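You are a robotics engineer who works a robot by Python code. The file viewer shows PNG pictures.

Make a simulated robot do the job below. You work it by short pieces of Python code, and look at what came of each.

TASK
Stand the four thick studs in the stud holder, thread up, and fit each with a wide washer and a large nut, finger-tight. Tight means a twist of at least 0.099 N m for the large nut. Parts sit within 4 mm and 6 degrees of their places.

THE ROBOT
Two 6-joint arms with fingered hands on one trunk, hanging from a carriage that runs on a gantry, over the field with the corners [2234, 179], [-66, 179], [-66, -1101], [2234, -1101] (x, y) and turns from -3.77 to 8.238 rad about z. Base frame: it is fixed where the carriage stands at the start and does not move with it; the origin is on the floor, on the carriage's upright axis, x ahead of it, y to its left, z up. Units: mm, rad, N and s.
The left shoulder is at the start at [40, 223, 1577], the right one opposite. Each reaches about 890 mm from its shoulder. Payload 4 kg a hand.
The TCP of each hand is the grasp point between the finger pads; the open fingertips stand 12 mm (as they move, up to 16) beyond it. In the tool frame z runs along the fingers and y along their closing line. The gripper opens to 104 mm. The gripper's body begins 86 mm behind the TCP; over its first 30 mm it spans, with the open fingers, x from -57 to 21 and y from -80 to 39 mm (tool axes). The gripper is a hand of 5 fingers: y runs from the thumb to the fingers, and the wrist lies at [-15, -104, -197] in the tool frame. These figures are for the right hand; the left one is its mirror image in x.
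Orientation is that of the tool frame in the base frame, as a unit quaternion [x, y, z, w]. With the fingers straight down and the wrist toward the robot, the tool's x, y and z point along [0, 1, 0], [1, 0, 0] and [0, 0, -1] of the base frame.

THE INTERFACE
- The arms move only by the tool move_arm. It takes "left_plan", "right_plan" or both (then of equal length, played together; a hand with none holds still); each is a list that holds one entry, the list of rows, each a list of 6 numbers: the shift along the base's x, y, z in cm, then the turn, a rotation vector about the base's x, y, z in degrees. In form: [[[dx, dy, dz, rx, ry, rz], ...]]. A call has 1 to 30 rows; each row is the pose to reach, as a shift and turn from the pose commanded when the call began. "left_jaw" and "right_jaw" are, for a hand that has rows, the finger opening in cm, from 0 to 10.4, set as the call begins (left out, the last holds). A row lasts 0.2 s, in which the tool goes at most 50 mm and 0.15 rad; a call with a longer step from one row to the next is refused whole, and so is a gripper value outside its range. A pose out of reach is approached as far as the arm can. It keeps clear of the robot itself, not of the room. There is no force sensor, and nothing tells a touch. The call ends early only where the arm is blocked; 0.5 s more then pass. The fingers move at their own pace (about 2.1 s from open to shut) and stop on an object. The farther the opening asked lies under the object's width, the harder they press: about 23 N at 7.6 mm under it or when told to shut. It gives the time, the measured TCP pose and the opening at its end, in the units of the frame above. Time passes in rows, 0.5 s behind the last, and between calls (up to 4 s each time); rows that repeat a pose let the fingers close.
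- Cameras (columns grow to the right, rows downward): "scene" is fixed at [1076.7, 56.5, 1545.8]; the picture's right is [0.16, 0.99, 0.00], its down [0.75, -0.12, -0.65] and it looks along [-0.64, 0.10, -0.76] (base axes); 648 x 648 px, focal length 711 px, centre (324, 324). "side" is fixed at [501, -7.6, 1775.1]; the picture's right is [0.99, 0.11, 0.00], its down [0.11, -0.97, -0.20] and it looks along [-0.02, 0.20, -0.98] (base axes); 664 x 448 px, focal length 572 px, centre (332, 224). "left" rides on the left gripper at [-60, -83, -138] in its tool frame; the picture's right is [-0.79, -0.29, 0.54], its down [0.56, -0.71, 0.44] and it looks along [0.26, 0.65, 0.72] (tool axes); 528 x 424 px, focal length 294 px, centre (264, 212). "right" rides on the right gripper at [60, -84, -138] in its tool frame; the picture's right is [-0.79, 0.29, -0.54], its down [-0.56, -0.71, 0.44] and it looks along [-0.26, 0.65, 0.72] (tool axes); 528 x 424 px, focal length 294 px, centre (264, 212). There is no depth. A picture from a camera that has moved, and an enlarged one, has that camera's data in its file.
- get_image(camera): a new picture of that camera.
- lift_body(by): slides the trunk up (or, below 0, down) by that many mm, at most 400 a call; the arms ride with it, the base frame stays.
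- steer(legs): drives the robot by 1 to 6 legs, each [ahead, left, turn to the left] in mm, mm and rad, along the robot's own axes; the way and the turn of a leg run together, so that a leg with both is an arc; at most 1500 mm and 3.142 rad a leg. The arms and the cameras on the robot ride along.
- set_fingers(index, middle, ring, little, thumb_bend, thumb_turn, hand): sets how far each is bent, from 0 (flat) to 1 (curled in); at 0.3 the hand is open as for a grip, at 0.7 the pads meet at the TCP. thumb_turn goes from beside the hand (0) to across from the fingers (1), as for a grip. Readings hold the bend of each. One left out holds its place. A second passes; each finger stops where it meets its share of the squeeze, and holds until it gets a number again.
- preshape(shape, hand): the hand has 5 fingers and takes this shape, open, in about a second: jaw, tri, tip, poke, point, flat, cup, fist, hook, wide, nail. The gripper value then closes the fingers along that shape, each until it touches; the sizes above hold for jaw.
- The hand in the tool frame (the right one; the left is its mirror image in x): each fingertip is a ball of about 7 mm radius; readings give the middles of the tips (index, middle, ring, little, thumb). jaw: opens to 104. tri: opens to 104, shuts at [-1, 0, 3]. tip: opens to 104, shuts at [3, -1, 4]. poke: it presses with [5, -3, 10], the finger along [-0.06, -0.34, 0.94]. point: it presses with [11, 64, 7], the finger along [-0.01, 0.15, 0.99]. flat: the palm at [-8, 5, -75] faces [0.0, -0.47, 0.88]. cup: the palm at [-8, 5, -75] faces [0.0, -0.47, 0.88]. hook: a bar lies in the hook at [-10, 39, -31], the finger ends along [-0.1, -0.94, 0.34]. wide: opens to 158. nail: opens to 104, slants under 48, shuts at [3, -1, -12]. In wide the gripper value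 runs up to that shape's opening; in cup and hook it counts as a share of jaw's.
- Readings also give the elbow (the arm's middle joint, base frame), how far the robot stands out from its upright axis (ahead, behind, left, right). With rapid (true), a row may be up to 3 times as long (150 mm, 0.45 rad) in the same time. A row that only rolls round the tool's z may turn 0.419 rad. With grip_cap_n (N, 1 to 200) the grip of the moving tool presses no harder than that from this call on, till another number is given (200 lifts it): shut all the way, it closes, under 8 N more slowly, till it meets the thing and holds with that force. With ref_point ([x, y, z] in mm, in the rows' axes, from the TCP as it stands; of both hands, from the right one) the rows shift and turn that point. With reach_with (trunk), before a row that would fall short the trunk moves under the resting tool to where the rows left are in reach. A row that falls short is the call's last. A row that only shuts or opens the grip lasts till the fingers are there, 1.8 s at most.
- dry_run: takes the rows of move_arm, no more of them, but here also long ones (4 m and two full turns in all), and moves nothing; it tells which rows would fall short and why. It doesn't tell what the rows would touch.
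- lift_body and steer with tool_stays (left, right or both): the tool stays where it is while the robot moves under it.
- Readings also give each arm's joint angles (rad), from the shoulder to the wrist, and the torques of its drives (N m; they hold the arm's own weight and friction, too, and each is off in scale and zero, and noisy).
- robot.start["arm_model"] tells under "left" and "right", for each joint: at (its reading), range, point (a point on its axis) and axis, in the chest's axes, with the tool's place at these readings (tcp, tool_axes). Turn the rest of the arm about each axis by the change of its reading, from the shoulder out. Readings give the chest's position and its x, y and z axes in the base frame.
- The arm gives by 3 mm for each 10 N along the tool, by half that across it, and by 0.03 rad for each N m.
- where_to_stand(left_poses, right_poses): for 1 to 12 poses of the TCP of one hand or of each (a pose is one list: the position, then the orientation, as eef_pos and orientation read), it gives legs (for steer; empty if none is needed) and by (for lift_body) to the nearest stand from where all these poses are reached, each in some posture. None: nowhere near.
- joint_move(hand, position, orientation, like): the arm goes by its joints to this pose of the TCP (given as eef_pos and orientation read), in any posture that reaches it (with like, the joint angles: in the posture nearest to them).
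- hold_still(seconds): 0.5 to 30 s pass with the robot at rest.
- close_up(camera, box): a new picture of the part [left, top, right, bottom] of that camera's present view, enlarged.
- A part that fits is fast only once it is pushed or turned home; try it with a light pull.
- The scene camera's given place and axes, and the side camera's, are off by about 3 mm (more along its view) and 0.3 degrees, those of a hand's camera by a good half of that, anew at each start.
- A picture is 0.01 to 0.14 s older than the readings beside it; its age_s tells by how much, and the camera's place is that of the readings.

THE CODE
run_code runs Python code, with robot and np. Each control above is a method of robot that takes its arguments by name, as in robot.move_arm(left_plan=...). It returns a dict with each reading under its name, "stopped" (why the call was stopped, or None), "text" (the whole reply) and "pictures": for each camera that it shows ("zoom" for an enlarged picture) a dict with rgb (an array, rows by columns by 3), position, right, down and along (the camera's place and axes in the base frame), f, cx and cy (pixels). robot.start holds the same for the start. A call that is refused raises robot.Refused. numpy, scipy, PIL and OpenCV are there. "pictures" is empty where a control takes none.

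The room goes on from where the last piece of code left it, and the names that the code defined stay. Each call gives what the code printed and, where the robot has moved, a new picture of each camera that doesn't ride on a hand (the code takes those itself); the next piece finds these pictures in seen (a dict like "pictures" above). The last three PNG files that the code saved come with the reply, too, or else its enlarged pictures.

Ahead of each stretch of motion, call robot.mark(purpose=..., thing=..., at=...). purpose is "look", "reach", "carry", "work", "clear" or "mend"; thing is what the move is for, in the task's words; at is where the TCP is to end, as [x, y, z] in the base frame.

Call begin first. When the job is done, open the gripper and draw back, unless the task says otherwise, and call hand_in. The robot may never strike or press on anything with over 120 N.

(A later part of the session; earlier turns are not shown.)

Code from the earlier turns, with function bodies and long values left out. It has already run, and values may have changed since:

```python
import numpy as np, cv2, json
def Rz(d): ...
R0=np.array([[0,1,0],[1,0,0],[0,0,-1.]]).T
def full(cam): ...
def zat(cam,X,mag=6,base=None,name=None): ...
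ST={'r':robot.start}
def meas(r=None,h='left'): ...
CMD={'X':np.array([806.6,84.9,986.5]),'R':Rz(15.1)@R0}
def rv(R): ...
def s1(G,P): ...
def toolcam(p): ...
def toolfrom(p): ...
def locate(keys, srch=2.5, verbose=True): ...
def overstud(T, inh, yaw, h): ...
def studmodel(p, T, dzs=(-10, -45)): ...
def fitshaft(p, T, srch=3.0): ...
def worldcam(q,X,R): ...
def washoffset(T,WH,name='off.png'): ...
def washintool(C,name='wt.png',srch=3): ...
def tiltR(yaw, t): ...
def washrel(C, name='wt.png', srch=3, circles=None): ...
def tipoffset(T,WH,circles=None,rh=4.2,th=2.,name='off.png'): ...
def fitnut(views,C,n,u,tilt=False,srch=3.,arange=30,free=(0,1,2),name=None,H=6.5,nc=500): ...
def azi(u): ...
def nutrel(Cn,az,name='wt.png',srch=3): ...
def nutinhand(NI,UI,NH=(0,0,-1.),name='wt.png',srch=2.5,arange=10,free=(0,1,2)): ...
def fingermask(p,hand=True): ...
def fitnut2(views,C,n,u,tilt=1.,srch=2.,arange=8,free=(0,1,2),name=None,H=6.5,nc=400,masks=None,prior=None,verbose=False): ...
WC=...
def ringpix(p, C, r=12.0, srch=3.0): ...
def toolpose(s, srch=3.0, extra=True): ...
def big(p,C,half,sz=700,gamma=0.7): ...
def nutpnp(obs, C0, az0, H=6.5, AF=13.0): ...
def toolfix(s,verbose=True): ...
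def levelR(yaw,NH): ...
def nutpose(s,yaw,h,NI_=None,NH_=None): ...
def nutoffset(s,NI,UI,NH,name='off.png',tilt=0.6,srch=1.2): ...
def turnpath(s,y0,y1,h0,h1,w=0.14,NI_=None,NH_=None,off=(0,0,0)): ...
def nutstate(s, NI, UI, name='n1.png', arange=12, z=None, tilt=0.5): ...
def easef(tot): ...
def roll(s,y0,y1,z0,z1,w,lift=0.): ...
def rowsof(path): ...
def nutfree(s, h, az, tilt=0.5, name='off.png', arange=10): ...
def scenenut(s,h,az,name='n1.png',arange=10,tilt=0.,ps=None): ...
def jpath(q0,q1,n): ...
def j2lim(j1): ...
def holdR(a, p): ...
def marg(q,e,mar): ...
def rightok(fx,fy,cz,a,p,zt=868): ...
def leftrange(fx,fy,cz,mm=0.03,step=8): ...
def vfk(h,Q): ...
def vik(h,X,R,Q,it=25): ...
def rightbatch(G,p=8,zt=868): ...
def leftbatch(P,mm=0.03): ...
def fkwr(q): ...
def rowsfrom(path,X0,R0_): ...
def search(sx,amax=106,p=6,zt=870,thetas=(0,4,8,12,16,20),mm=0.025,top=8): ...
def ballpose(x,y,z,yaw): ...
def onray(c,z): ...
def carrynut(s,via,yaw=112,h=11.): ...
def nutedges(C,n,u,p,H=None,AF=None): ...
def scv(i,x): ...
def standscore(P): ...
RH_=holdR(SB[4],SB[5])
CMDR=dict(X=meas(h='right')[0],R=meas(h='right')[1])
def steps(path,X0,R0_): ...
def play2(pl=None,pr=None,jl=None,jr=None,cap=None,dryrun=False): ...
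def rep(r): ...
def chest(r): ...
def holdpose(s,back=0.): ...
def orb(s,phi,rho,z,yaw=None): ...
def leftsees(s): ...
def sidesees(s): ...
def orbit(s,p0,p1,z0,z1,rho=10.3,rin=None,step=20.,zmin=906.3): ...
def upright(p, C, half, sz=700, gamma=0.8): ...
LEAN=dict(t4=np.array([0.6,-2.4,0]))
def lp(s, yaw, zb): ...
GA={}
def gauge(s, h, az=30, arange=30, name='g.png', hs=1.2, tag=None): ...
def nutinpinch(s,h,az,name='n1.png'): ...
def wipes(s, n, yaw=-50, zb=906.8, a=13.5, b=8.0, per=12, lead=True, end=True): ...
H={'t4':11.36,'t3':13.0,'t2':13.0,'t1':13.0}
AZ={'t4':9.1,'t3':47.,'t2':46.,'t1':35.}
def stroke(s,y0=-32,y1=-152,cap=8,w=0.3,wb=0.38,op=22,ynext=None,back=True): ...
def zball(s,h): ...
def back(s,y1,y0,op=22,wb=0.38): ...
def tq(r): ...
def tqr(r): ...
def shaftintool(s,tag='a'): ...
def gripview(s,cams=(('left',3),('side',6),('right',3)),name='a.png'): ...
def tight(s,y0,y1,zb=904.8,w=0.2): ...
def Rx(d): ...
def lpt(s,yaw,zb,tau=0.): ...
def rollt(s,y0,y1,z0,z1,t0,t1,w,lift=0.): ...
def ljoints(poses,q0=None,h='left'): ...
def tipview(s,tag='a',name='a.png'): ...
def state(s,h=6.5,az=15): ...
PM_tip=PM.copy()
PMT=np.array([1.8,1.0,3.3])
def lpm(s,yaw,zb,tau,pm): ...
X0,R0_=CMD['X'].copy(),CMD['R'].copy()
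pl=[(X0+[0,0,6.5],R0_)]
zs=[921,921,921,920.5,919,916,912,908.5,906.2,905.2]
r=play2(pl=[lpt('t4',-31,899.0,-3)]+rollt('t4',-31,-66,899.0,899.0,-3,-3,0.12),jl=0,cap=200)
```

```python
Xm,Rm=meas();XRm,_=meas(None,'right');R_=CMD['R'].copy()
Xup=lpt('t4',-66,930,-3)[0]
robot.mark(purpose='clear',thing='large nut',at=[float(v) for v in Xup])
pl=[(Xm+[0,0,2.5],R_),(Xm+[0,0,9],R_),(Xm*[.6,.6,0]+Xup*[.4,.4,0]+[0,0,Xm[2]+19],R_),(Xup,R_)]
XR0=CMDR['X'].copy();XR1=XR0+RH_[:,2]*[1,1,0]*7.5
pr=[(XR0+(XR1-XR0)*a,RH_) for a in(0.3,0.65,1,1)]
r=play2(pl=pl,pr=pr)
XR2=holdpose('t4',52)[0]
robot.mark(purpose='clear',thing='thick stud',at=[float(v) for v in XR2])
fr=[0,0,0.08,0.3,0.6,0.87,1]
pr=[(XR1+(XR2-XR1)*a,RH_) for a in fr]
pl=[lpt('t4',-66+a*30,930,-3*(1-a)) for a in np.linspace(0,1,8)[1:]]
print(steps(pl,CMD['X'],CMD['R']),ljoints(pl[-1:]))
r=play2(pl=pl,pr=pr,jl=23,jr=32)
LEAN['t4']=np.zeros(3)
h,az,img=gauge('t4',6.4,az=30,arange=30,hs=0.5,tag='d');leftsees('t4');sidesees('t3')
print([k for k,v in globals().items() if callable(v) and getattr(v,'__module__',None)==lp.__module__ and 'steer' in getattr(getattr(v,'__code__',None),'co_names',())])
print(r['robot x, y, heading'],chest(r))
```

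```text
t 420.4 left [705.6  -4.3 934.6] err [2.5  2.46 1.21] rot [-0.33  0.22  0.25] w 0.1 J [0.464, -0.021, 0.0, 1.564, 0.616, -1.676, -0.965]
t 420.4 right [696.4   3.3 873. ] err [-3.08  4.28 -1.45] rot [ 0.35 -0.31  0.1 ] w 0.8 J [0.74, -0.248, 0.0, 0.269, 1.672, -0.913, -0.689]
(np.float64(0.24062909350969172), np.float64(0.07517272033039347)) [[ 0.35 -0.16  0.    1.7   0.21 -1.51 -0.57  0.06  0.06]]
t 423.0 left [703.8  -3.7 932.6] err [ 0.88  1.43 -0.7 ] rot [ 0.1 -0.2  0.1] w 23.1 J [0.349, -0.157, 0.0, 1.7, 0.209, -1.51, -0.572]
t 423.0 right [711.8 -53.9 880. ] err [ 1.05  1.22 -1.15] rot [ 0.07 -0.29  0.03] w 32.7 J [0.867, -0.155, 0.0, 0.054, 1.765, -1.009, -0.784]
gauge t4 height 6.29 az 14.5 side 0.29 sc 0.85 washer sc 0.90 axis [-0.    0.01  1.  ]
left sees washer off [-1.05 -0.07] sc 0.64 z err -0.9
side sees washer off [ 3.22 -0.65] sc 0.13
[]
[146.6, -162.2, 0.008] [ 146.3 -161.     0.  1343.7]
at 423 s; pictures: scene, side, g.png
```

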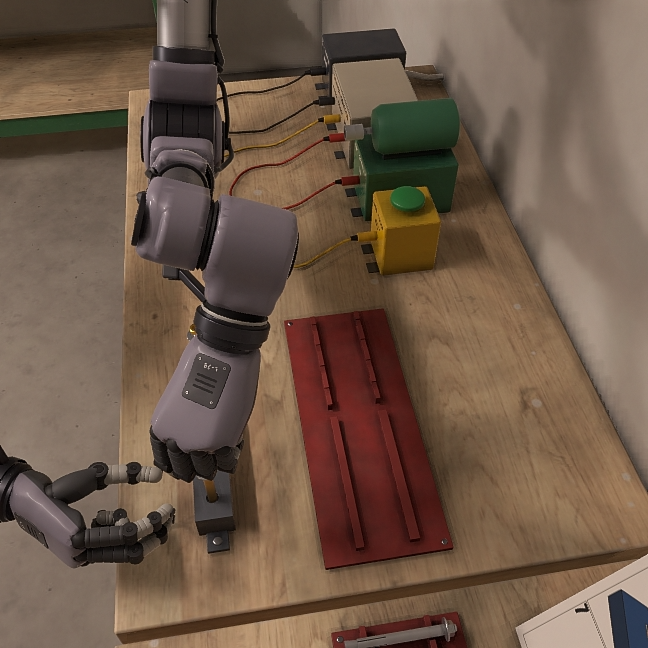

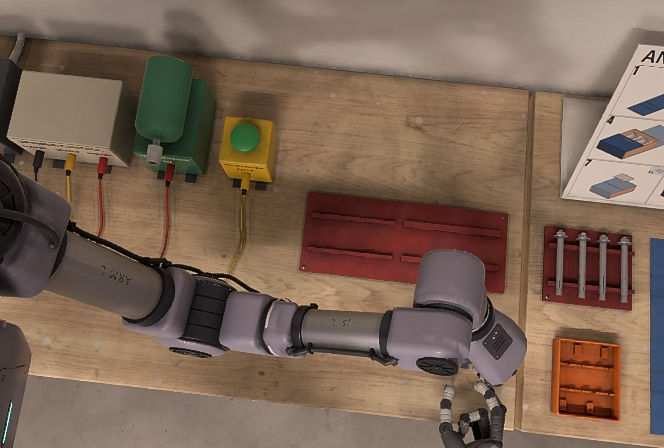

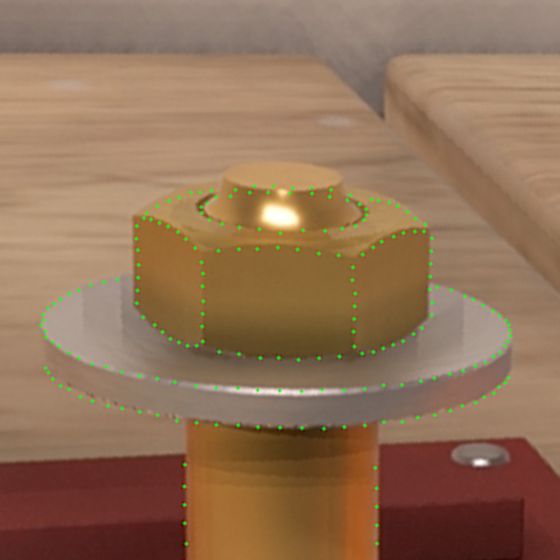

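```python
def shift_to(s0,s1):
    d=WC[s1]-WC[s0];r0=ST['r'];b0=np.array(r0['robot x, y, heading']);Xl0,_=meas(r0);Xr0,_=meas(r0,'right')
    robot.mark(purpose='reach',thing='large nut',at=[float(v) for v in CMD['X']+[d[0],d[1],0]])
    hd=0.006;r=robot.steer(legs=[[float(d[0]*np.cos(hd)+d[1]*np.sin(hd)),float(-d[0]*np.sin(hd)+d[1]*np.cos(hd)),0.]]);ST['r']=r
    b1=np.array(r['robot x, y, heading']);Xl1,_=meas(r);Xr1,_=meas(r,'right');print(r['stopped'],b0,b1,chest(r0),chest(r),'left moved',Xl1-Xl0,'right moved',Xr1-Xr0)
    return r0,r
r0,r1=shift_to('t4','t3')
print(r1['text'][:600])
print(np.degrees(rv(meas(r1)[1]@meas(r0)[1].T)),np.degrees(rv(meas(r1,'right')[1]@meas(r0,'right')[1].T)))
```

```text
None [ 146.6  -162.2     0.01] [  88.3  -164.2     0.01] [ 146.3 -161.     0.  1343.7] [  86.9 -161.6    0.  1344.2] left moved [-59.2   0.1   0.3] right moved [-59.5   0.1  -1.2]
t: 424.2
left_eef_pos: [644.6, -3.6, 932.9]
left_orientation: [0.891, 0.455, 0.002, 0.0]
left_gripper_width: 23.1
left_shape: tip
left_bend: [0.61, 0.93, 0.95, 0.96, 0.61, 1.0]
left_fingertips: [[-7.2, 18.3, 3.8], [10.0, -3.5, -46.2], [25.5, -7.1, -55.1], [41.9, -9.9, -62.0], [0.1, -19.9, 3.1]]
left_joint angles: [0.351, -0.157, 0.0, 1.7, 0.209, -1.511, -0.572]
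left_joint torques: [14.51, -1.52, 0.69, 6.97, -0.27, 0.64, 0.13]
left_elbow: [271.7, 10.0, 1036.8]
right_eef_pos: [652.3, -53.8, 878.8]
right_orientation: [0.47, 0.589, 0.413, -0.512]
right_gripper_width: 32.7
right_shape: tri
right_be
[0. 0. 0.] [0. 0. 0.]
at 424 s; pictures: scene, side
```

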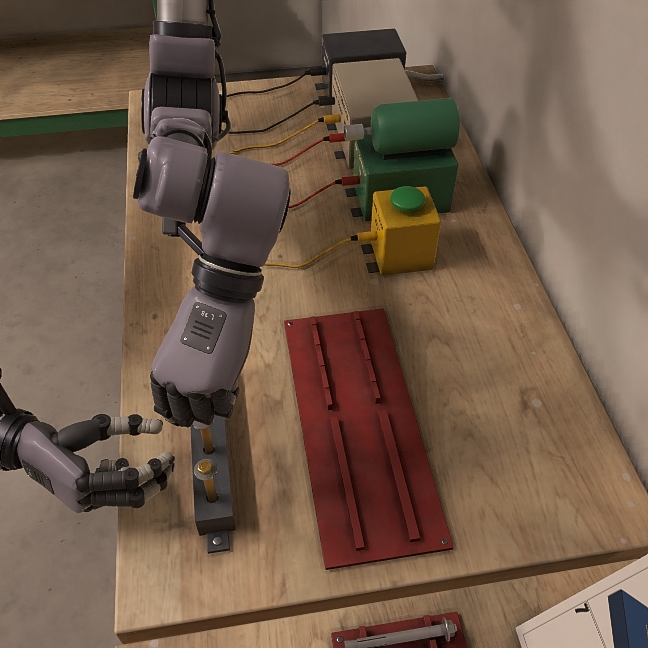

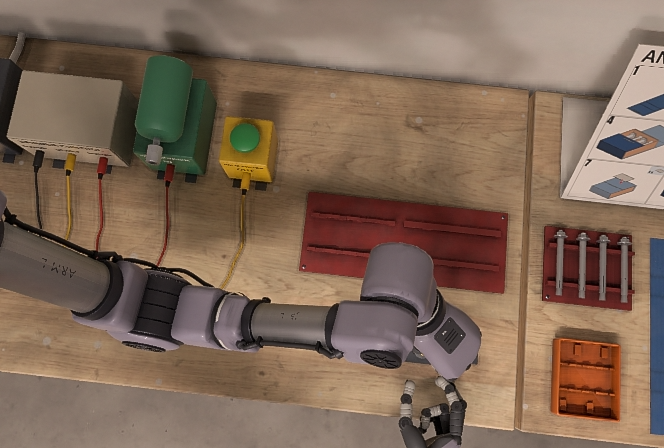

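```python
for C in(CMD,CMDR): C['X']=C['X']+np.array([-59.4,0,0])
st=chest(r1);rep(r1)
h,az,img=gauge('t3',13.0,az=30,arange=30,hs=1.0,tag='a');print('W',GA['a'][1]-WC['t3']);leftsees('t3');gripview('t3',cams=(('left',3),('right',3)))
```

```text
t 424.2 left [644.6  -3.6 932.9] err [ 1.08  1.53 -0.4 ] rot [ 0.1 -0.2  0.1] w 23.1 J [0.351, -0.157, 0.0, 1.7, 0.209, -1.511, -0.572]
t 424.2 right [652.3 -53.8 878.8] err [ 0.95  1.32 -2.35] rot [ 0.07 -0.29  0.03] w 32.7 J [0.867, -0.155, 0.0, 0.054, 1.765, -1.009, -0.784]
gauge t3 height 12.92 az 47.0 side 0.13 sc 0.73 washer sc 0.90 axis [-0.  0.  1.]
W [-0.09  1.15 -0.93]
left sees washer off [-1.41 -1.52] sc 0.63 z err -0.3
at 424 s; pictures: g.png, a.png
```

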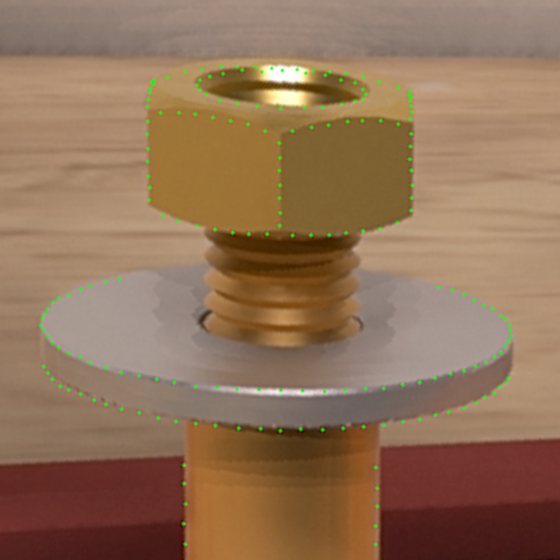

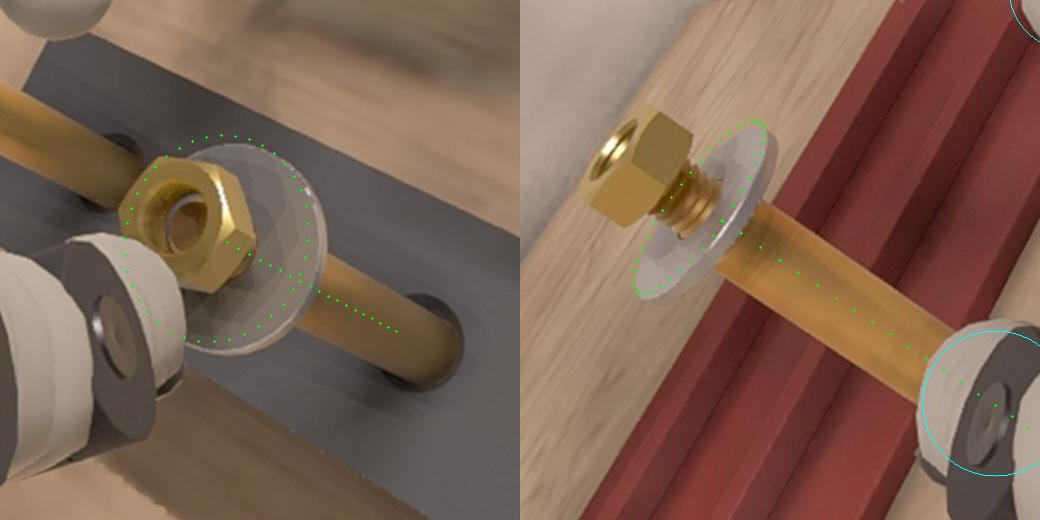

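```python
def zball(s,h): return max(905.0,WC[s][2]+h-3.3)
def holdp(s,back,lat=0.5): X,R=holdpose(s,back);return X+R[:,1]*lat,R
def go_in(s,h):
    LEAN[s]=np.array([0.3,-3.0,0.]);H[s]=h
    XR0=CMDR['X'].copy();XR1=holdp(s,-5.0)[0];XL0=CMD['X'].copy();yaw0=np.degrees(np.arctan2(CMD['R'][1,1],CMD['R'][0,1]));XL1=lp(s,-32,zball(s,h))[0]
    robot.mark(purpose='reach',thing='thick stud',at=[float(v) for v in XR1])
    fr=[0.12,0.36,0.62,0.84,0.96,1]
    r=play2(pl=[(XL0+(XL1+[0,1.5,0]-XL0)*np.array([min(1,2*a),min(1,2*a),a]),Rz(yaw0+(-32-yaw0)*a)@R0) for a in fr],pr=[(XR0+(XR1-XR0)*a,RH_) for a in fr])
    XR2=holdp(s,-0.5)[0]
    r=play2(pr=[(XR1,RH_),((XR1+XR2)/2,RH_),(XR2,RH_)],jr=0,cap=200);print(r['right_fingertips'])
go_in('t3',12.92)
h,az,img=gauge('t3',12.9,az=30,arange=30,hs=0.8,tag='a');shaftintool('t3');leftsees('t3');t=nutinpinch('t3',12.9,47);gripview('t3',cams=(('left',3),('right',3)))
```

```text
t 425.9 left [643.7  -1.5 910.9] err [0.58 1.21 0.48] rot [0.   0.   0.05] w 23.1 J [0.318, -0.164, 0.0, 1.665, 0.169, -1.426, -0.531]
t 425.9 right [641.4   1.8 873.9] err [2.11 1.38 0.45] rot [ 0.07 -0.29  0.03] w 32.7 J [0.731, -0.248, 0.0, 0.295, 1.656, -0.909, -0.668]
t 428.4 left [643.9   1.9 910.1] err [ 0.78  4.61 -0.32] rot [0.   0.   0.05] w 23.1 J [0.318, -0.164, 0.0, 1.665, 0.169, -1.426, -0.531]
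t 428.4 right [638.8   3.8 874.7] err [-1.45  7.73  0.64] rot [ 0.39 -0.13  0.25] w 0.0 J [0.733, -0.248, 0.0, 0.29, 1.66, -0.913, -0.672]
[[5.8, 2.7, 3.2], [-10.1, 1.3, 2.3], [-27.3, -4.7, -65.7], [-42.2, -8.5, -70.2], [0.0, -6.8, 1.4]]
gauge t3 height 13.12 az 45.9 side -0.20 sc 0.72 washer sc 0.96 axis [ 0.02 -0.03  1.  ]
washer at [ 1.99 -4.45 -0.64] shaft in right tool [ -4.03   0.06 -10.04] tips [[5.8, 2.7, 3.2], [-10.1, 1.3, 2.3], [0.0, -6.8, 1.4]]
left sees washer off [-0.5  -6.12] sc 0.59 z err -0.5
nut top in tool [-7.31  0.57 -0.6 ] az 45.3 sc 0.54 tips [[-7.2, 18.3, 3.8], [0.1, -19.9, 3.1]]
at 428 s; pictures: scene, side, g.png, n1.png, a.png
```

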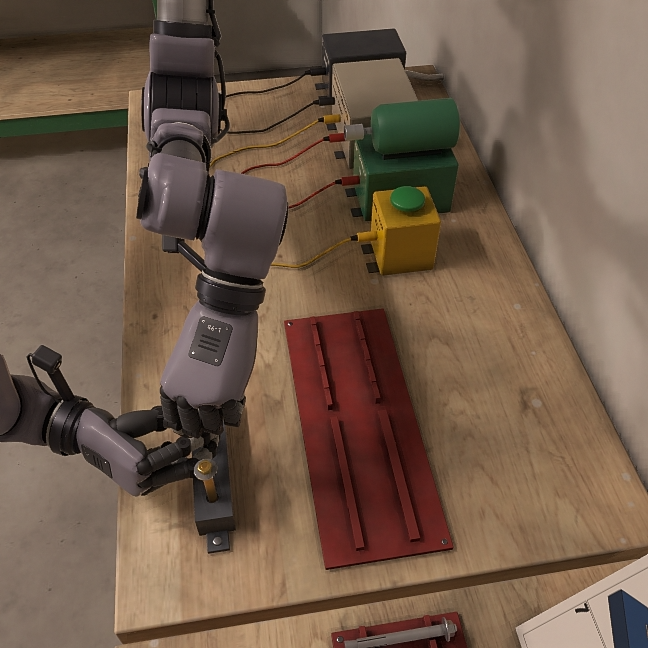

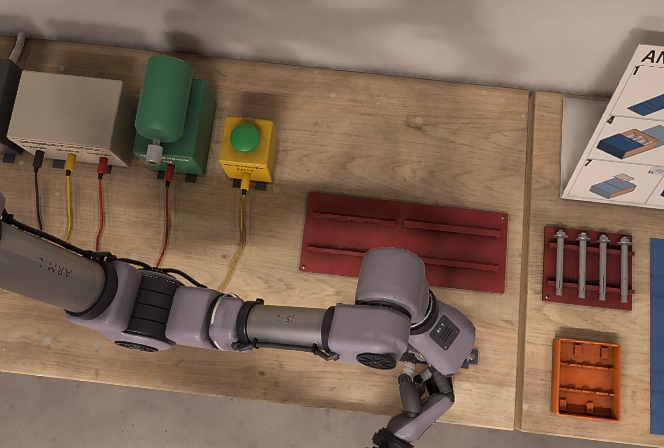

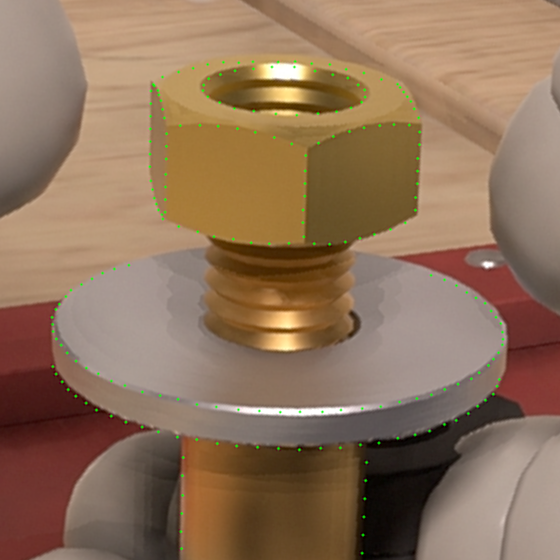

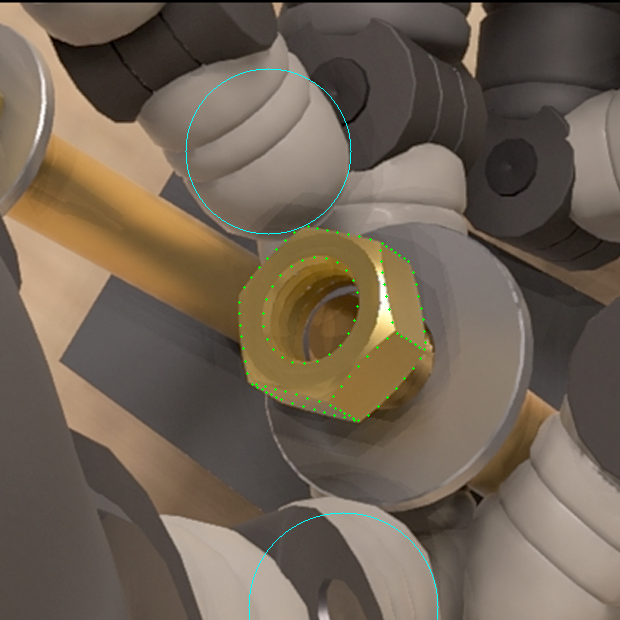

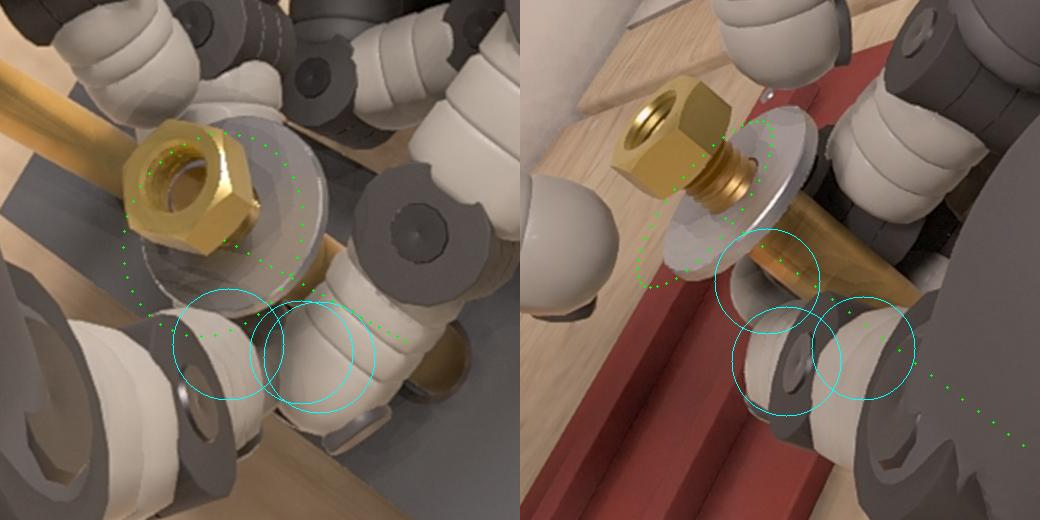

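```python
def rep(r):
    ST['r']=r;s=''
    for h,C in(('left',CMD),('right',CMDR)):
        X,R=meas(r,h);s+=' %s err %s rz %.2f w %.1f'%(h[0],np.round(X-C['X'],1),np.degrees(rv(R@C['R'].T))[2],r[h+'_gripper_width'])
    print('t',r['t'],s,'J4 %.2f'%r['left_joint angles'][3])
def rundown(s,n,show=False):
    for i in range(n):
        wd=stroke(s,-32,-149,back=False)
        if show and i==0: nutinpinch(s,H[s],15)
        back(s,-149,-32)
        hp=H[s];h,az,img=gauge(s,hp,az=30,arange=30,hs=0.9);H[s]=(h+hp)/2;AZ[s]=az
        if wd<5 or abs(h-hp)>0.6 or H[s]<6.85: print('stop');break
LEAN['t3']=np.array([0.1,-5.5,0.]);H['t3']=12.98
robot.mark(purpose='work',thing='large nut',at=[float(v) for v in lp('t3',-32,907)[0]])
r=play2(pl=[lp('t3',-32,zball('t3',H['t3']))])
rundown('t3',5,show=True)
```

```text
t 429.6  l err [ 2.3  1.9 -0.7] rz 0.05 w 23.1 r err [-1.1  7.5  0.6] rz 0.25 w 0.0 J4 1.66
t 432.7  l err [-0.3  2.7 -1.2] rz 0.18 w 13.1 r err [-1.4  7.3  0.5] rz 0.19 w 0.0 J4 0.45
nut top in tool [-2.7  -1.49 -1.01] az 15.1 sc 0.53 tips [[-6.0, 9.1, 3.4], [1.3, -12.3, 1.6]]
t 435.6  l err [2.  1.7 0.3] rz 0.15 w 21.9 r err [-1.2  7.2  0.6] rz 0.24 w 0.0 J4 1.66
gauge t3 height 12.36 az 11.7 side -0.27 sc 0.86 washer sc 0.92 axis [ 0.01 -0.03  1.  ]
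t 438.8  l err [0.1 1.  1.2] rz 0.08 w 7.6 r err [-0.8  7.6 -0.1] rz 0.20 w 0.0 J4 0.47
t 441.7  l err [0.7 2.6 1.3] rz 0.31 w 24.1 r err [-1.2  7.6 -0.2] rz 0.20 w 0.0 J4 1.66
gauge t3 height 11.93 az 15.8 side -0.14 sc 0.86 washer sc 0.93 axis [ 0.01 -0.03  1.  ]
t 445.0  l err [ 0.9  0.8 -1. ] rz 0.18 w 9.1 r err [-0.9  7.8 -0.1] rz 0.20 w 0.0 J4 0.42
t 447.9  l err [ 1.3  2.4 -0.1] rz 0.41 w 21.6 r err [-1.1  7.8 -0.1] rz 0.20 w 0.0 J4 1.66
gauge t3 height 11.73 az 23.0 side -0.29 sc 0.77 washer sc 0.95 axis [ 0.01 -0.05  1.  ]
t 451.2  l err [ 1.2 -0.1 -0.3] rz 0.18 w 6.9 r err [-0.9  7.8  0. ] rz 0.20 w 0.0 J4 0.45
t 454.1  l err [2.6 2.2 0.6] rz 0.41 w 24.0 r err [-1.   7.9  0. ] rz 0.24 w 0.0 J4 1.66
gauge t3 height 11.27 az 22.4 side 0.35 sc 0.80 washer sc 0.96 axis [-0.01 -0.04  1.  ]
t 457.4  l err [1.3 0.4 1.1] rz 0.33 w 7.4 r err [-0.7  8.   0.1] rz 0.13 w 0.0 J4 0.38
t 460.4  l err [0.9 1.5 1.1] rz -0.10 w 21.3 r err [-0.9  7.9  0.1] rz 0.24 w 0.0 J4 1.66
gauge t3 height 10.79 az 26.2 side 0.58 sc 0.71 washer sc 0.95 axis [-0.01 -0.04  1.  ]
at 460 s; pictures: scene, side, n1.png, g.png
```

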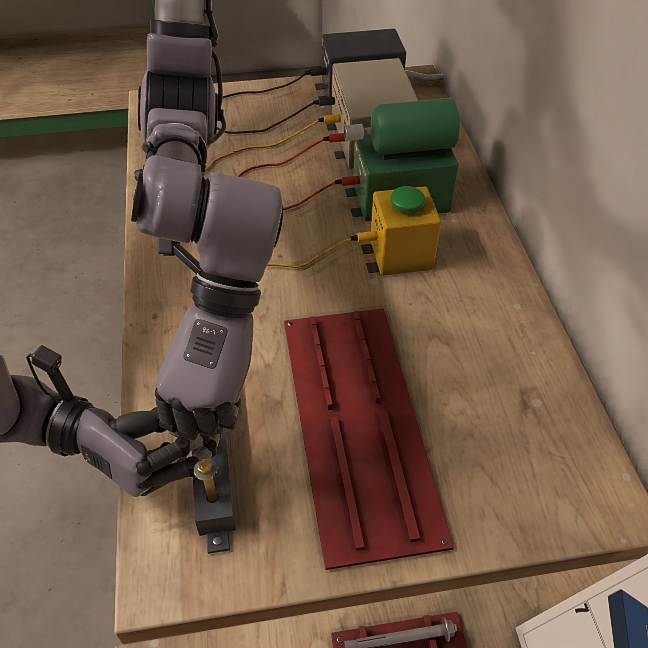

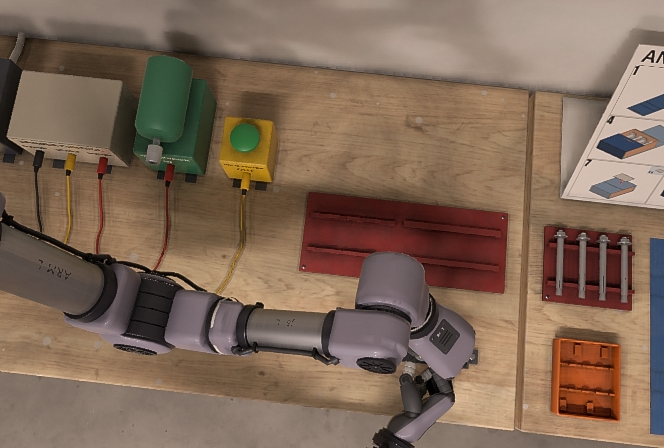

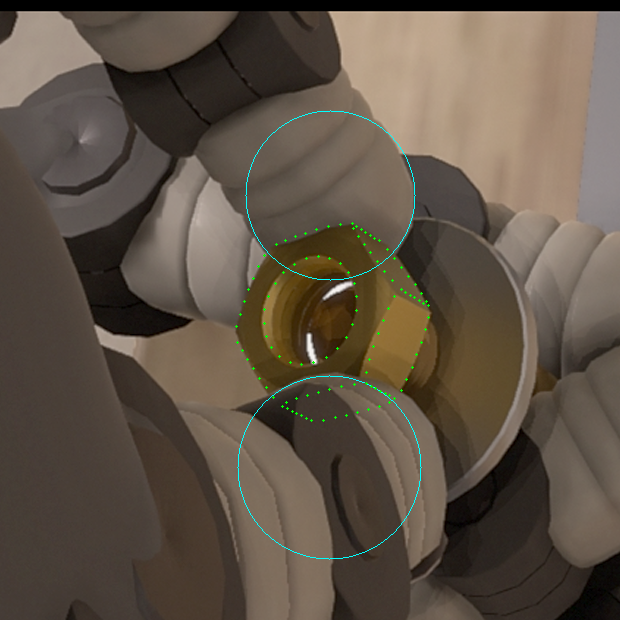

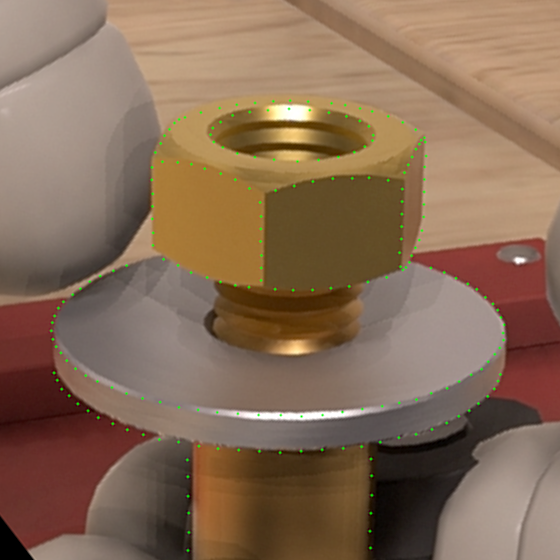

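```python
rundown('t3',10)
print(H,AZ)
```

```text
t 463.2  l err [ 1.5 -1.6  0.3] rz 0.08 w 9.0 r err [0.  8.8 0.5] rz 0.20 w 0.0 J4 0.47
t 466.1  l err [1.3 3.  0.1] rz 0.41 w 21.9 r err [-0.1  8.6  0.4] rz 0.24 w 0.0 J4 1.66
gauge t3 height 10.81 az 51.3 side -0.50 sc 0.70 washer sc 0.94 axis [ 0.01 -0.05  1.  ]
t 468.9  l err [-0.3 -0.9  0.7] rz 0.18 w 9.3 r err [-0.4  8.9  0.5] rz 0.14 w 0.0 J4 0.43
t 472.5  l err [ 1.1  2.  -0.9] rz -0.00 w 22.5 r err [0.  8.6 0.5] rz 0.24 w 0.0 J4 1.66
gauge t3 height 8.91 az 47.1 side 1.26 sc 0.66 washer sc 0.85 axis [-0.05 -0.    1.  ]
stop
{'t4': 6.8, 't3': np.float64(9.55640530305601), 't2': 13.0, 't1': 13.0} {'t4': 9.1, 't3': np.float64(47.10787226239198), 't2': 46.0, 't1': 35.0}
at 473 s; pictures: scene, side, g.png
```

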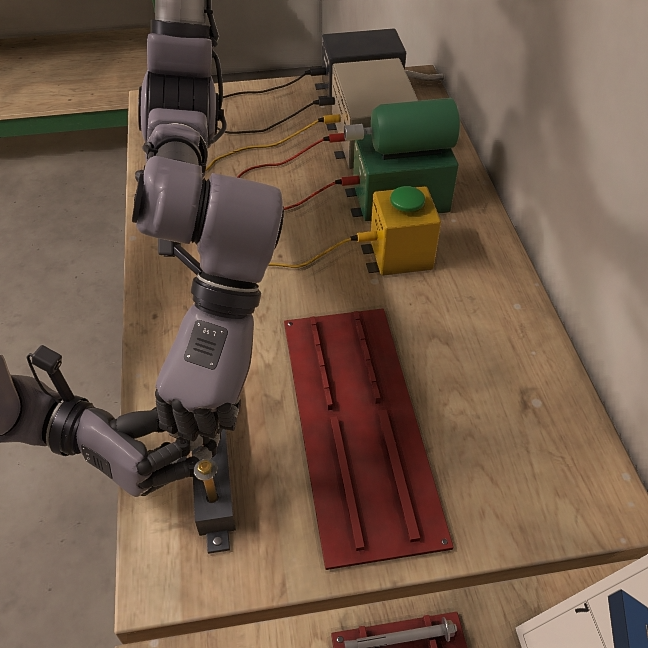

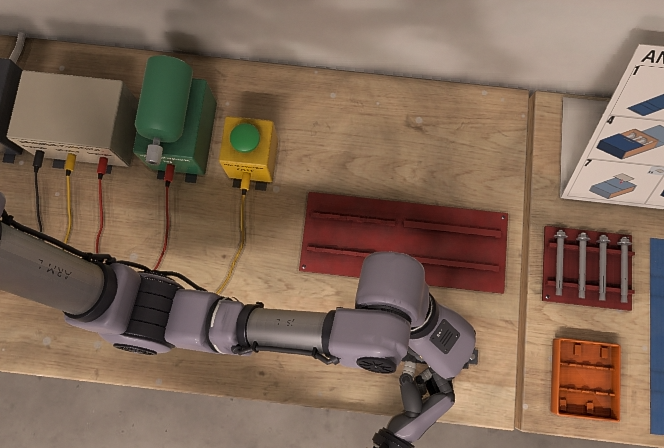

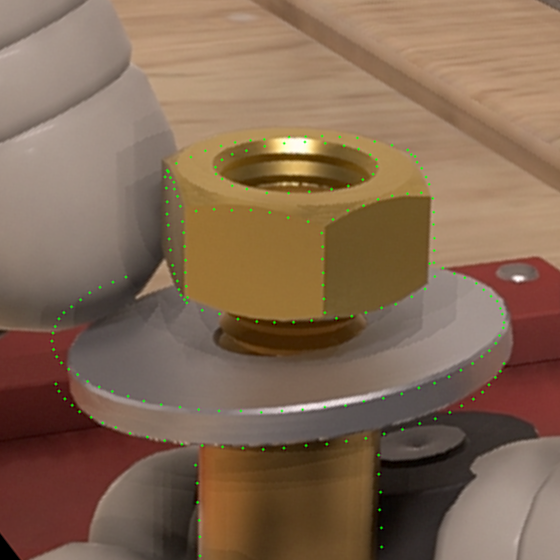

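```python
t=nutinpinch('t3',10.0,47);leftsees('t3');state('t3')
```

```text
nut top in tool [-4.7  -4.13 -0.32] az 49.6 sc 0.49 tips [[-7.7, 17.5, 3.9], [-0.3, -18.8, 3.3]]
left sees washer off [-4.   -4.25] sc 0.44 z err -1.0
torques [14.81 -2.49  0.69  6.81 -0.32  0.6   0.12] [18.16  1.71  0.6   6.96  0.63  0.05  0.  ] tips [[-7.7, 17.5, 3.9], [-0.3, -18.8, 3.3]] [[5.2, 0.8, 2.9], [-8.9, 0.0, 2.5], [0.3, -7.6, 2.1]]
at 473 s; pictures: n1.png, a.png
```

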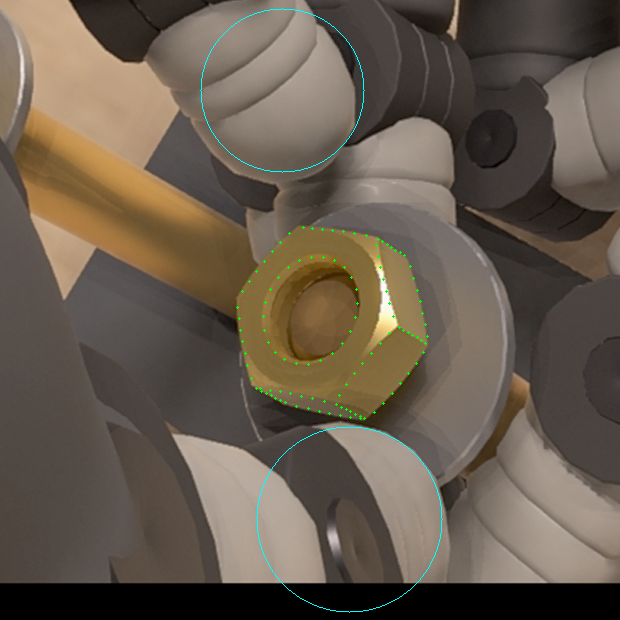

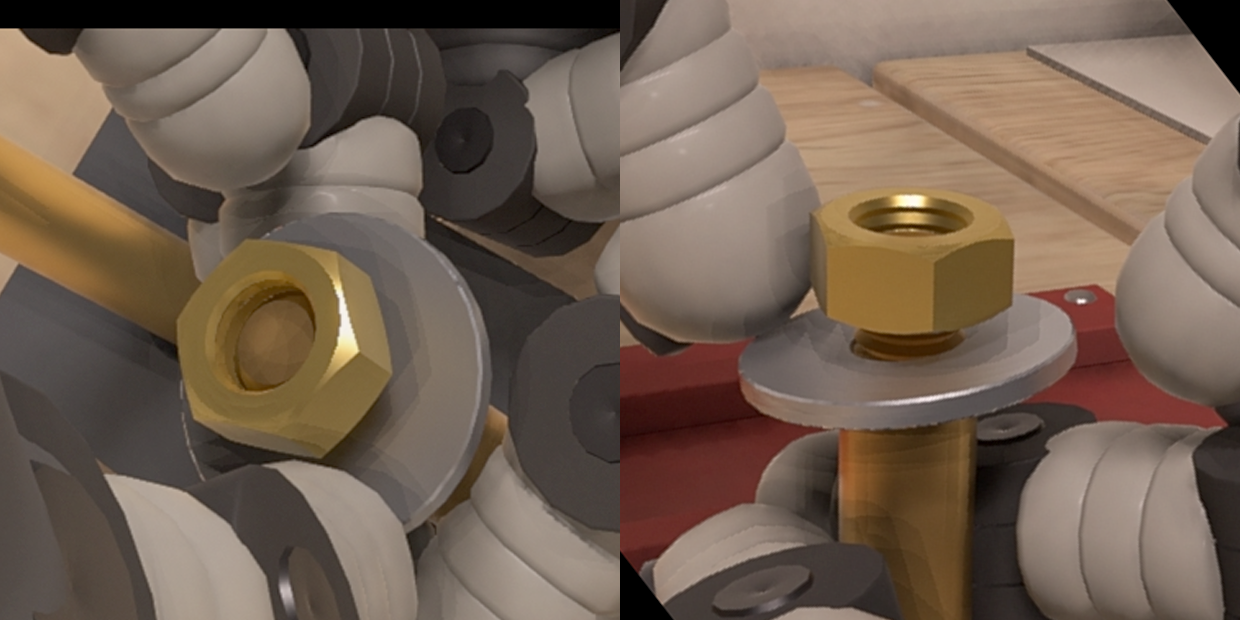

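```python
def zball(s,h): return max(905.4,WC[s][2]+h-3.0)
def back(s,y1,y0,op=25,wb=0.38):
    zb=zball(s,H[s]);return play2(pl=[(CMD['X'].copy(),CMD['R'].copy())]+roll(s,y1,y0,zb,zb,wb,lift=0.9),jl=op)
def nutpos(s,h,az):
    base=full('left');Xp,Rp=toolfrom(base);C=WC[s]+LEAN.get(s,0)*[1,0.6,0]+[0,0,h];pw=worldcam(toolcam(zat('left',C-[0,0,2],5,base)),Xp,Rp)
    c,nn,uu,q,_=fitnut2([pw],C,[0,0,1],[np.cos(np.radians(az)),np.sin(np.radians(az)),0],tilt=0,srch=3.5,arange=8,free=(0,1),nc=400,name=None)
    return Rp.T@(c-Xp),Rp,q
def rundown(s,n,hstop=6.85):
    for i in range(n):
        wd=stroke(s,-32,-149,back=False)
        back(s,-149,-32)
        hp=H[s];h,az,img=gauge(s,hp,az=30,arange=30,hs=0.9);H[s]=(h+hp)/2;AZ[s]=az
        t,Rp,q=nutpos(s,H[s],az);d=Rp@np.r_[t[:2]-[-3.8,-1.5],0];d[2]=0
        if q>0.42 and np.linalg.norm(d)<5: LEAN[s]=LEAN[s]+0.4*d
        print('   nut in tool',t[:2],'sc %.2f'%q,'LEAN',LEAN[s][:2])
        if wd<5 or abs(h-hp)>0.7 or H[s]<hstop: print('stop');break
LEAN['t3']=np.array([-1.9,-5.4,0.]);H['t3']=10.1
r=play2(pl=[lp('t3',-32,zball('t3',H['t3']))])
rundown('t3',4)
```

```text
t 473.2  l err [2.9 1.2 0.6] rz -0.00 w 22.5 r err [0.  8.6 0.5] rz 0.24 w 0.0 J4 1.67
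t 475.9  l err [3.5 3.  0. ] rz 0.08 w 10.1 r err [0.3 9.1 0.8] rz 0.20 w 0.0 J4 0.47
t 479.1  l err [ 2.4  2.  -1.1] rz 0.25 w 26.3 r err [0.2 8.9 0.8] rz 0.20 w 0.0 J4 1.67
gauge t3 height 9.86 az 11.9 side -0.39 sc 0.85 washer sc 0.92 axis [ 0.01 -0.04  1.  ]
   nut in tool [-3.44 -1.44] sc 0.50 LEAN [-1.8  -5.29]
t 481.7  l err [ 2.   1.6 -1. ] rz 0.33 w 7.4 r err [0.1 9.  0.7] rz 0.20 w 0.0 J4 0.49
t 484.8  l err [ 0.9  1.6 -0.3] rz 0.15 w 26.9 r err [0.1 9.  0.7] rz 0.20 w 0.0 J4 1.67
gauge t3 height 9.55 az 20.4 side -0.06 sc 0.83 washer sc 0.95 axis [-0.   -0.04  1.  ]
   nut in tool [-3.06 -2.02] sc 0.49 LEAN [-1.83 -4.93]
t 488.1  l err [1.3 2.5 0.2] rz -0.18 w 8.1 r err [0.1 8.9 0.7] rz 0.20 w 0.0 J4 0.50
t 491.8  l err [ 0.1  0.9 -0.2] rz 0.15 w 24.2 r err [0.2 9.1 0.8] rz 0.20 w 0.0 J4 1.67
gauge t3 height 9.20 az 17.7 side -0.32 sc 0.75 washer sc 0.92 axis [ 0.01 -0.05  1.  ]
   nut in tool [-2.99 -1.5 ] sc 0.45 LEAN [-1.66 -4.65]
t 494.9  l err [1.  0.9 1.9] rz 0.18 w 7.0 r err [0.2 9.2 0.8] rz 0.20 w 0.0 J4 0.51
t 498.0  l err [ 2.   1.6 -0.7] rz 0.15 w 22.4 r err [0.1 9.2 0.8] rz 0.20 w 0.0 J4 1.66
gauge t3 height 8.71 az 18.0 side 0.12 sc 0.77 washer sc 0.94 axis [-0.01 -0.04  1.  ]
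   nut in tool [-4.43 -1.89] sc 0.49 LEAN [-1.92 -4.78]
at 498 s; pictures: scene, side, g.png
```

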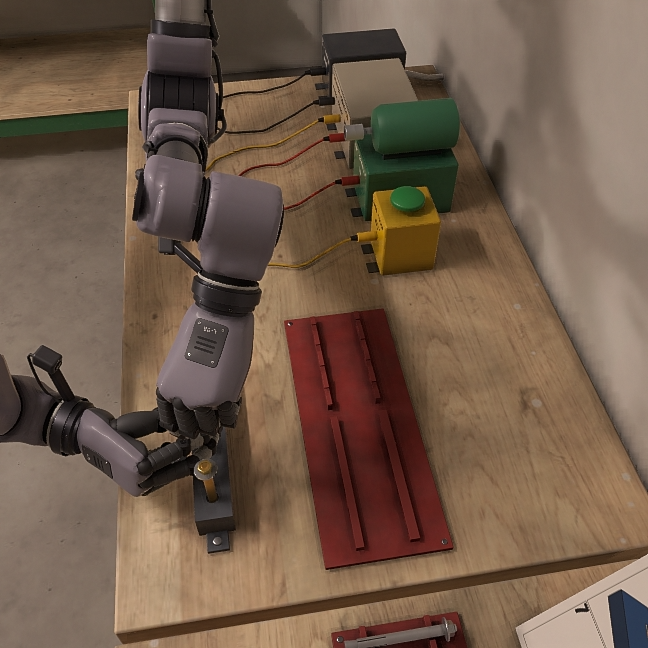

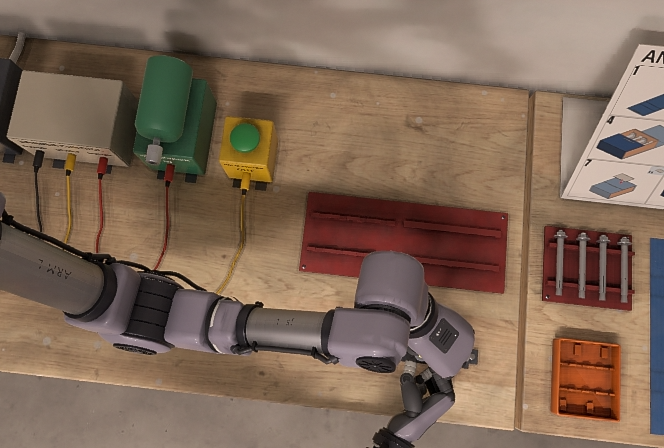

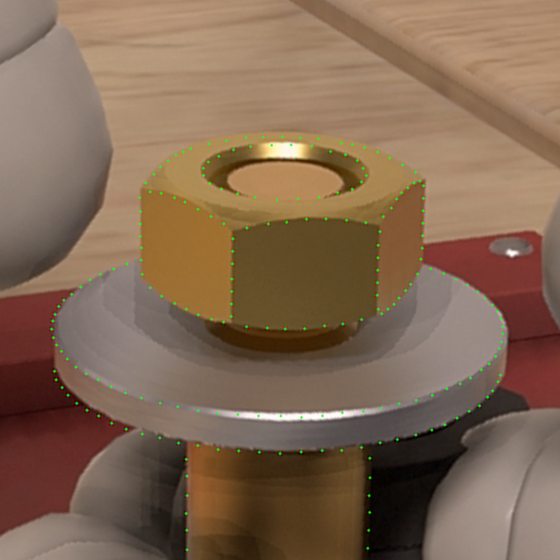

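```python
rundown('t3',7,hstop=6.62);print(H)
```

```text
t 500.7  l err [ 1.3  0.7 -0.3] rz -0.08 w 4.9 r err [-0.1  9.3  0.8] rz 0.20 w 0.0 J4 0.46
t 504.2  l err [3.3 3.5 0.8] rz 0.31 w 26.7 r err [-0.4  7.5  0.3] rz 0.20 w 0.0 J4 1.67
gauge t3 height 8.26 az 21.7 side 0.34 sc 0.76 washer sc 0.94 axis [-0.02 -0.04  1.  ]
   nut in tool [-4.92 -2.37] sc 0.41 LEAN [-1.92 -4.78]
stop
{'t4': 6.8, 't3': np.float64(8.283452180371775), 't2': 13.0, 't1': 13.0}
at 504 s; pictures: scene, side, g.png
```

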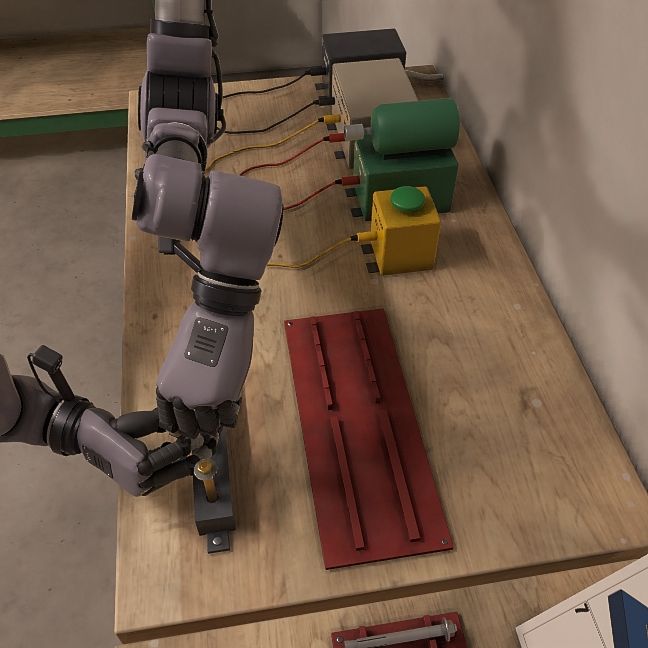

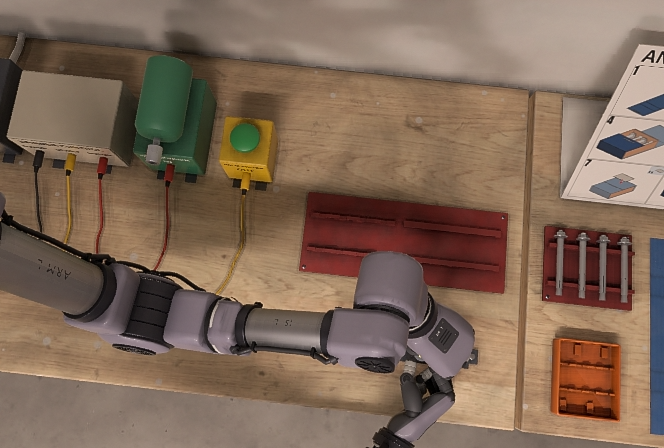

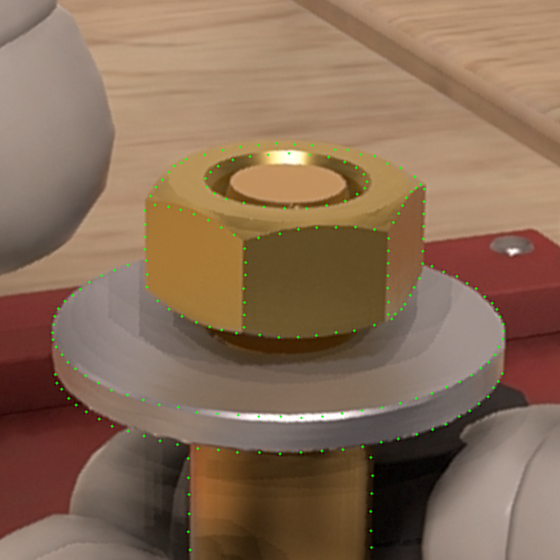

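```python
def zball(s,h): return max(905.4 if h>8.3 else 904.9,WC[s][2]+h-3.0)
def rundown(s,n,hstop=6.62):
    for i in range(n):
        wd=stroke(s,-32,-149,back=False)
        back(s,-149,-32)
        hp=H[s];h,az,img=gauge(s,hp,az=30,arange=30,hs=0.9);H[s]=(h+hp)/2;AZ[s]=az
        t,Rp,q=nutpos(s,H[s],az);d=Rp@np.r_[t[:2]-[-3.6,-1.5],0];d[2]=0
        if q>0.38 and np.linalg.norm(d)<5: LEAN[s]=LEAN[s]+0.4*d
        print('   nut in tool',t[:2],'sc %.2f'%q,'LEAN',LEAN[s][:2])
        if wd<3 or abs(h-hp)>0.7 or H[s]<hstop: print('stop');break
LEAN['t3']=np.array([-2.3,-5.0,0.])
rundown('t3',6,hstop=6.75);print(H)
```

```text
t 507.4  l err [ 2.1  0.3 -0.4] rz -0.08 w 10.6 r err [-0.5  7.5  0.2] rz 0.20 w 0.0 J4 0.47
t 510.3  l err [ 2.1  1.4 -1.4] rz 0.57 w 26.9 r err [-0.4  7.5  0.3] rz 0.20 w 0.0 J4 1.66
gauge t3 height 7.66 az 18.0 side 0.29 sc 0.77 washer sc 0.94 axis [-0.01 -0.04  1.  ]
   nut in tool [-4.16 -1.43] sc 0.46 LEAN [-2.39 -5.2 ]
t 513.5  l err [ 2.5  1.5 -0.2] rz 0.18 w 6.7 r err [-0.4  7.6  0.2] rz 0.20 w 0.0 J4 0.50
t 516.6  l err [ 1.7  2.2 -1. ] rz 0.15 w 24.8 r err [-0.4  7.6  0.2] rz 0.20 w 0.0 J4 1.66
gauge t3 height 7.27 az 18.3 side 0.30 sc 0.74 washer sc 0.94 axis [-0.01 -0.04  1.  ]
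   nut in tool [-2.91 -1.36] sc 0.48 LEAN [-2.2 -5. ]
t 519.4  l err [1.2 1.9 1.4] rz 0.08 w 11.1 r err [-0.4  7.6  0.1] rz 0.20 w 0.0 J4 0.52
t 522.3  l err [ 2.4  2.2 -0.1] rz 0.31 w 23.8 r err [-0.3  7.9  0.3] rz 0.20 w 0.0 J4 1.66
gauge t3 height 6.95 az 18.9 side -0.16 sc 0.72 washer sc 0.93 axis [ 0.01 -0.04  1.  ]
   nut in tool [-3.83 -1.9 ] sc 0.44 LEAN [-2.38 -5.  ]
t 525.4  l err [2.7 2.5 0.1] rz -0.08 w 7.9 r err [-0.2  8.   0.3] rz 0.20 w 0.0 J4 0.48
t 528.4  l err [-0.4  2.3 -1. ] rz 0.15 w 26.2 r err [-0.3  7.9  0.3] rz 0.20 w 0.0 J4 1.67
gauge t3 height 6.27 az 16.1 side 0.32 sc 0.68 washer sc 0.95 axis [-0.   -0.04  1.  ]
   nut in tool [-3.28 -0.08] sc 0.47 LEAN [-1.83 -5.18]
stop
{'t4': 6.8, 't3': np.float64(6.397225466645744), 't2': 13.0, 't1': 13.0}
at 528 s; pictures: scene, side, g.png
```

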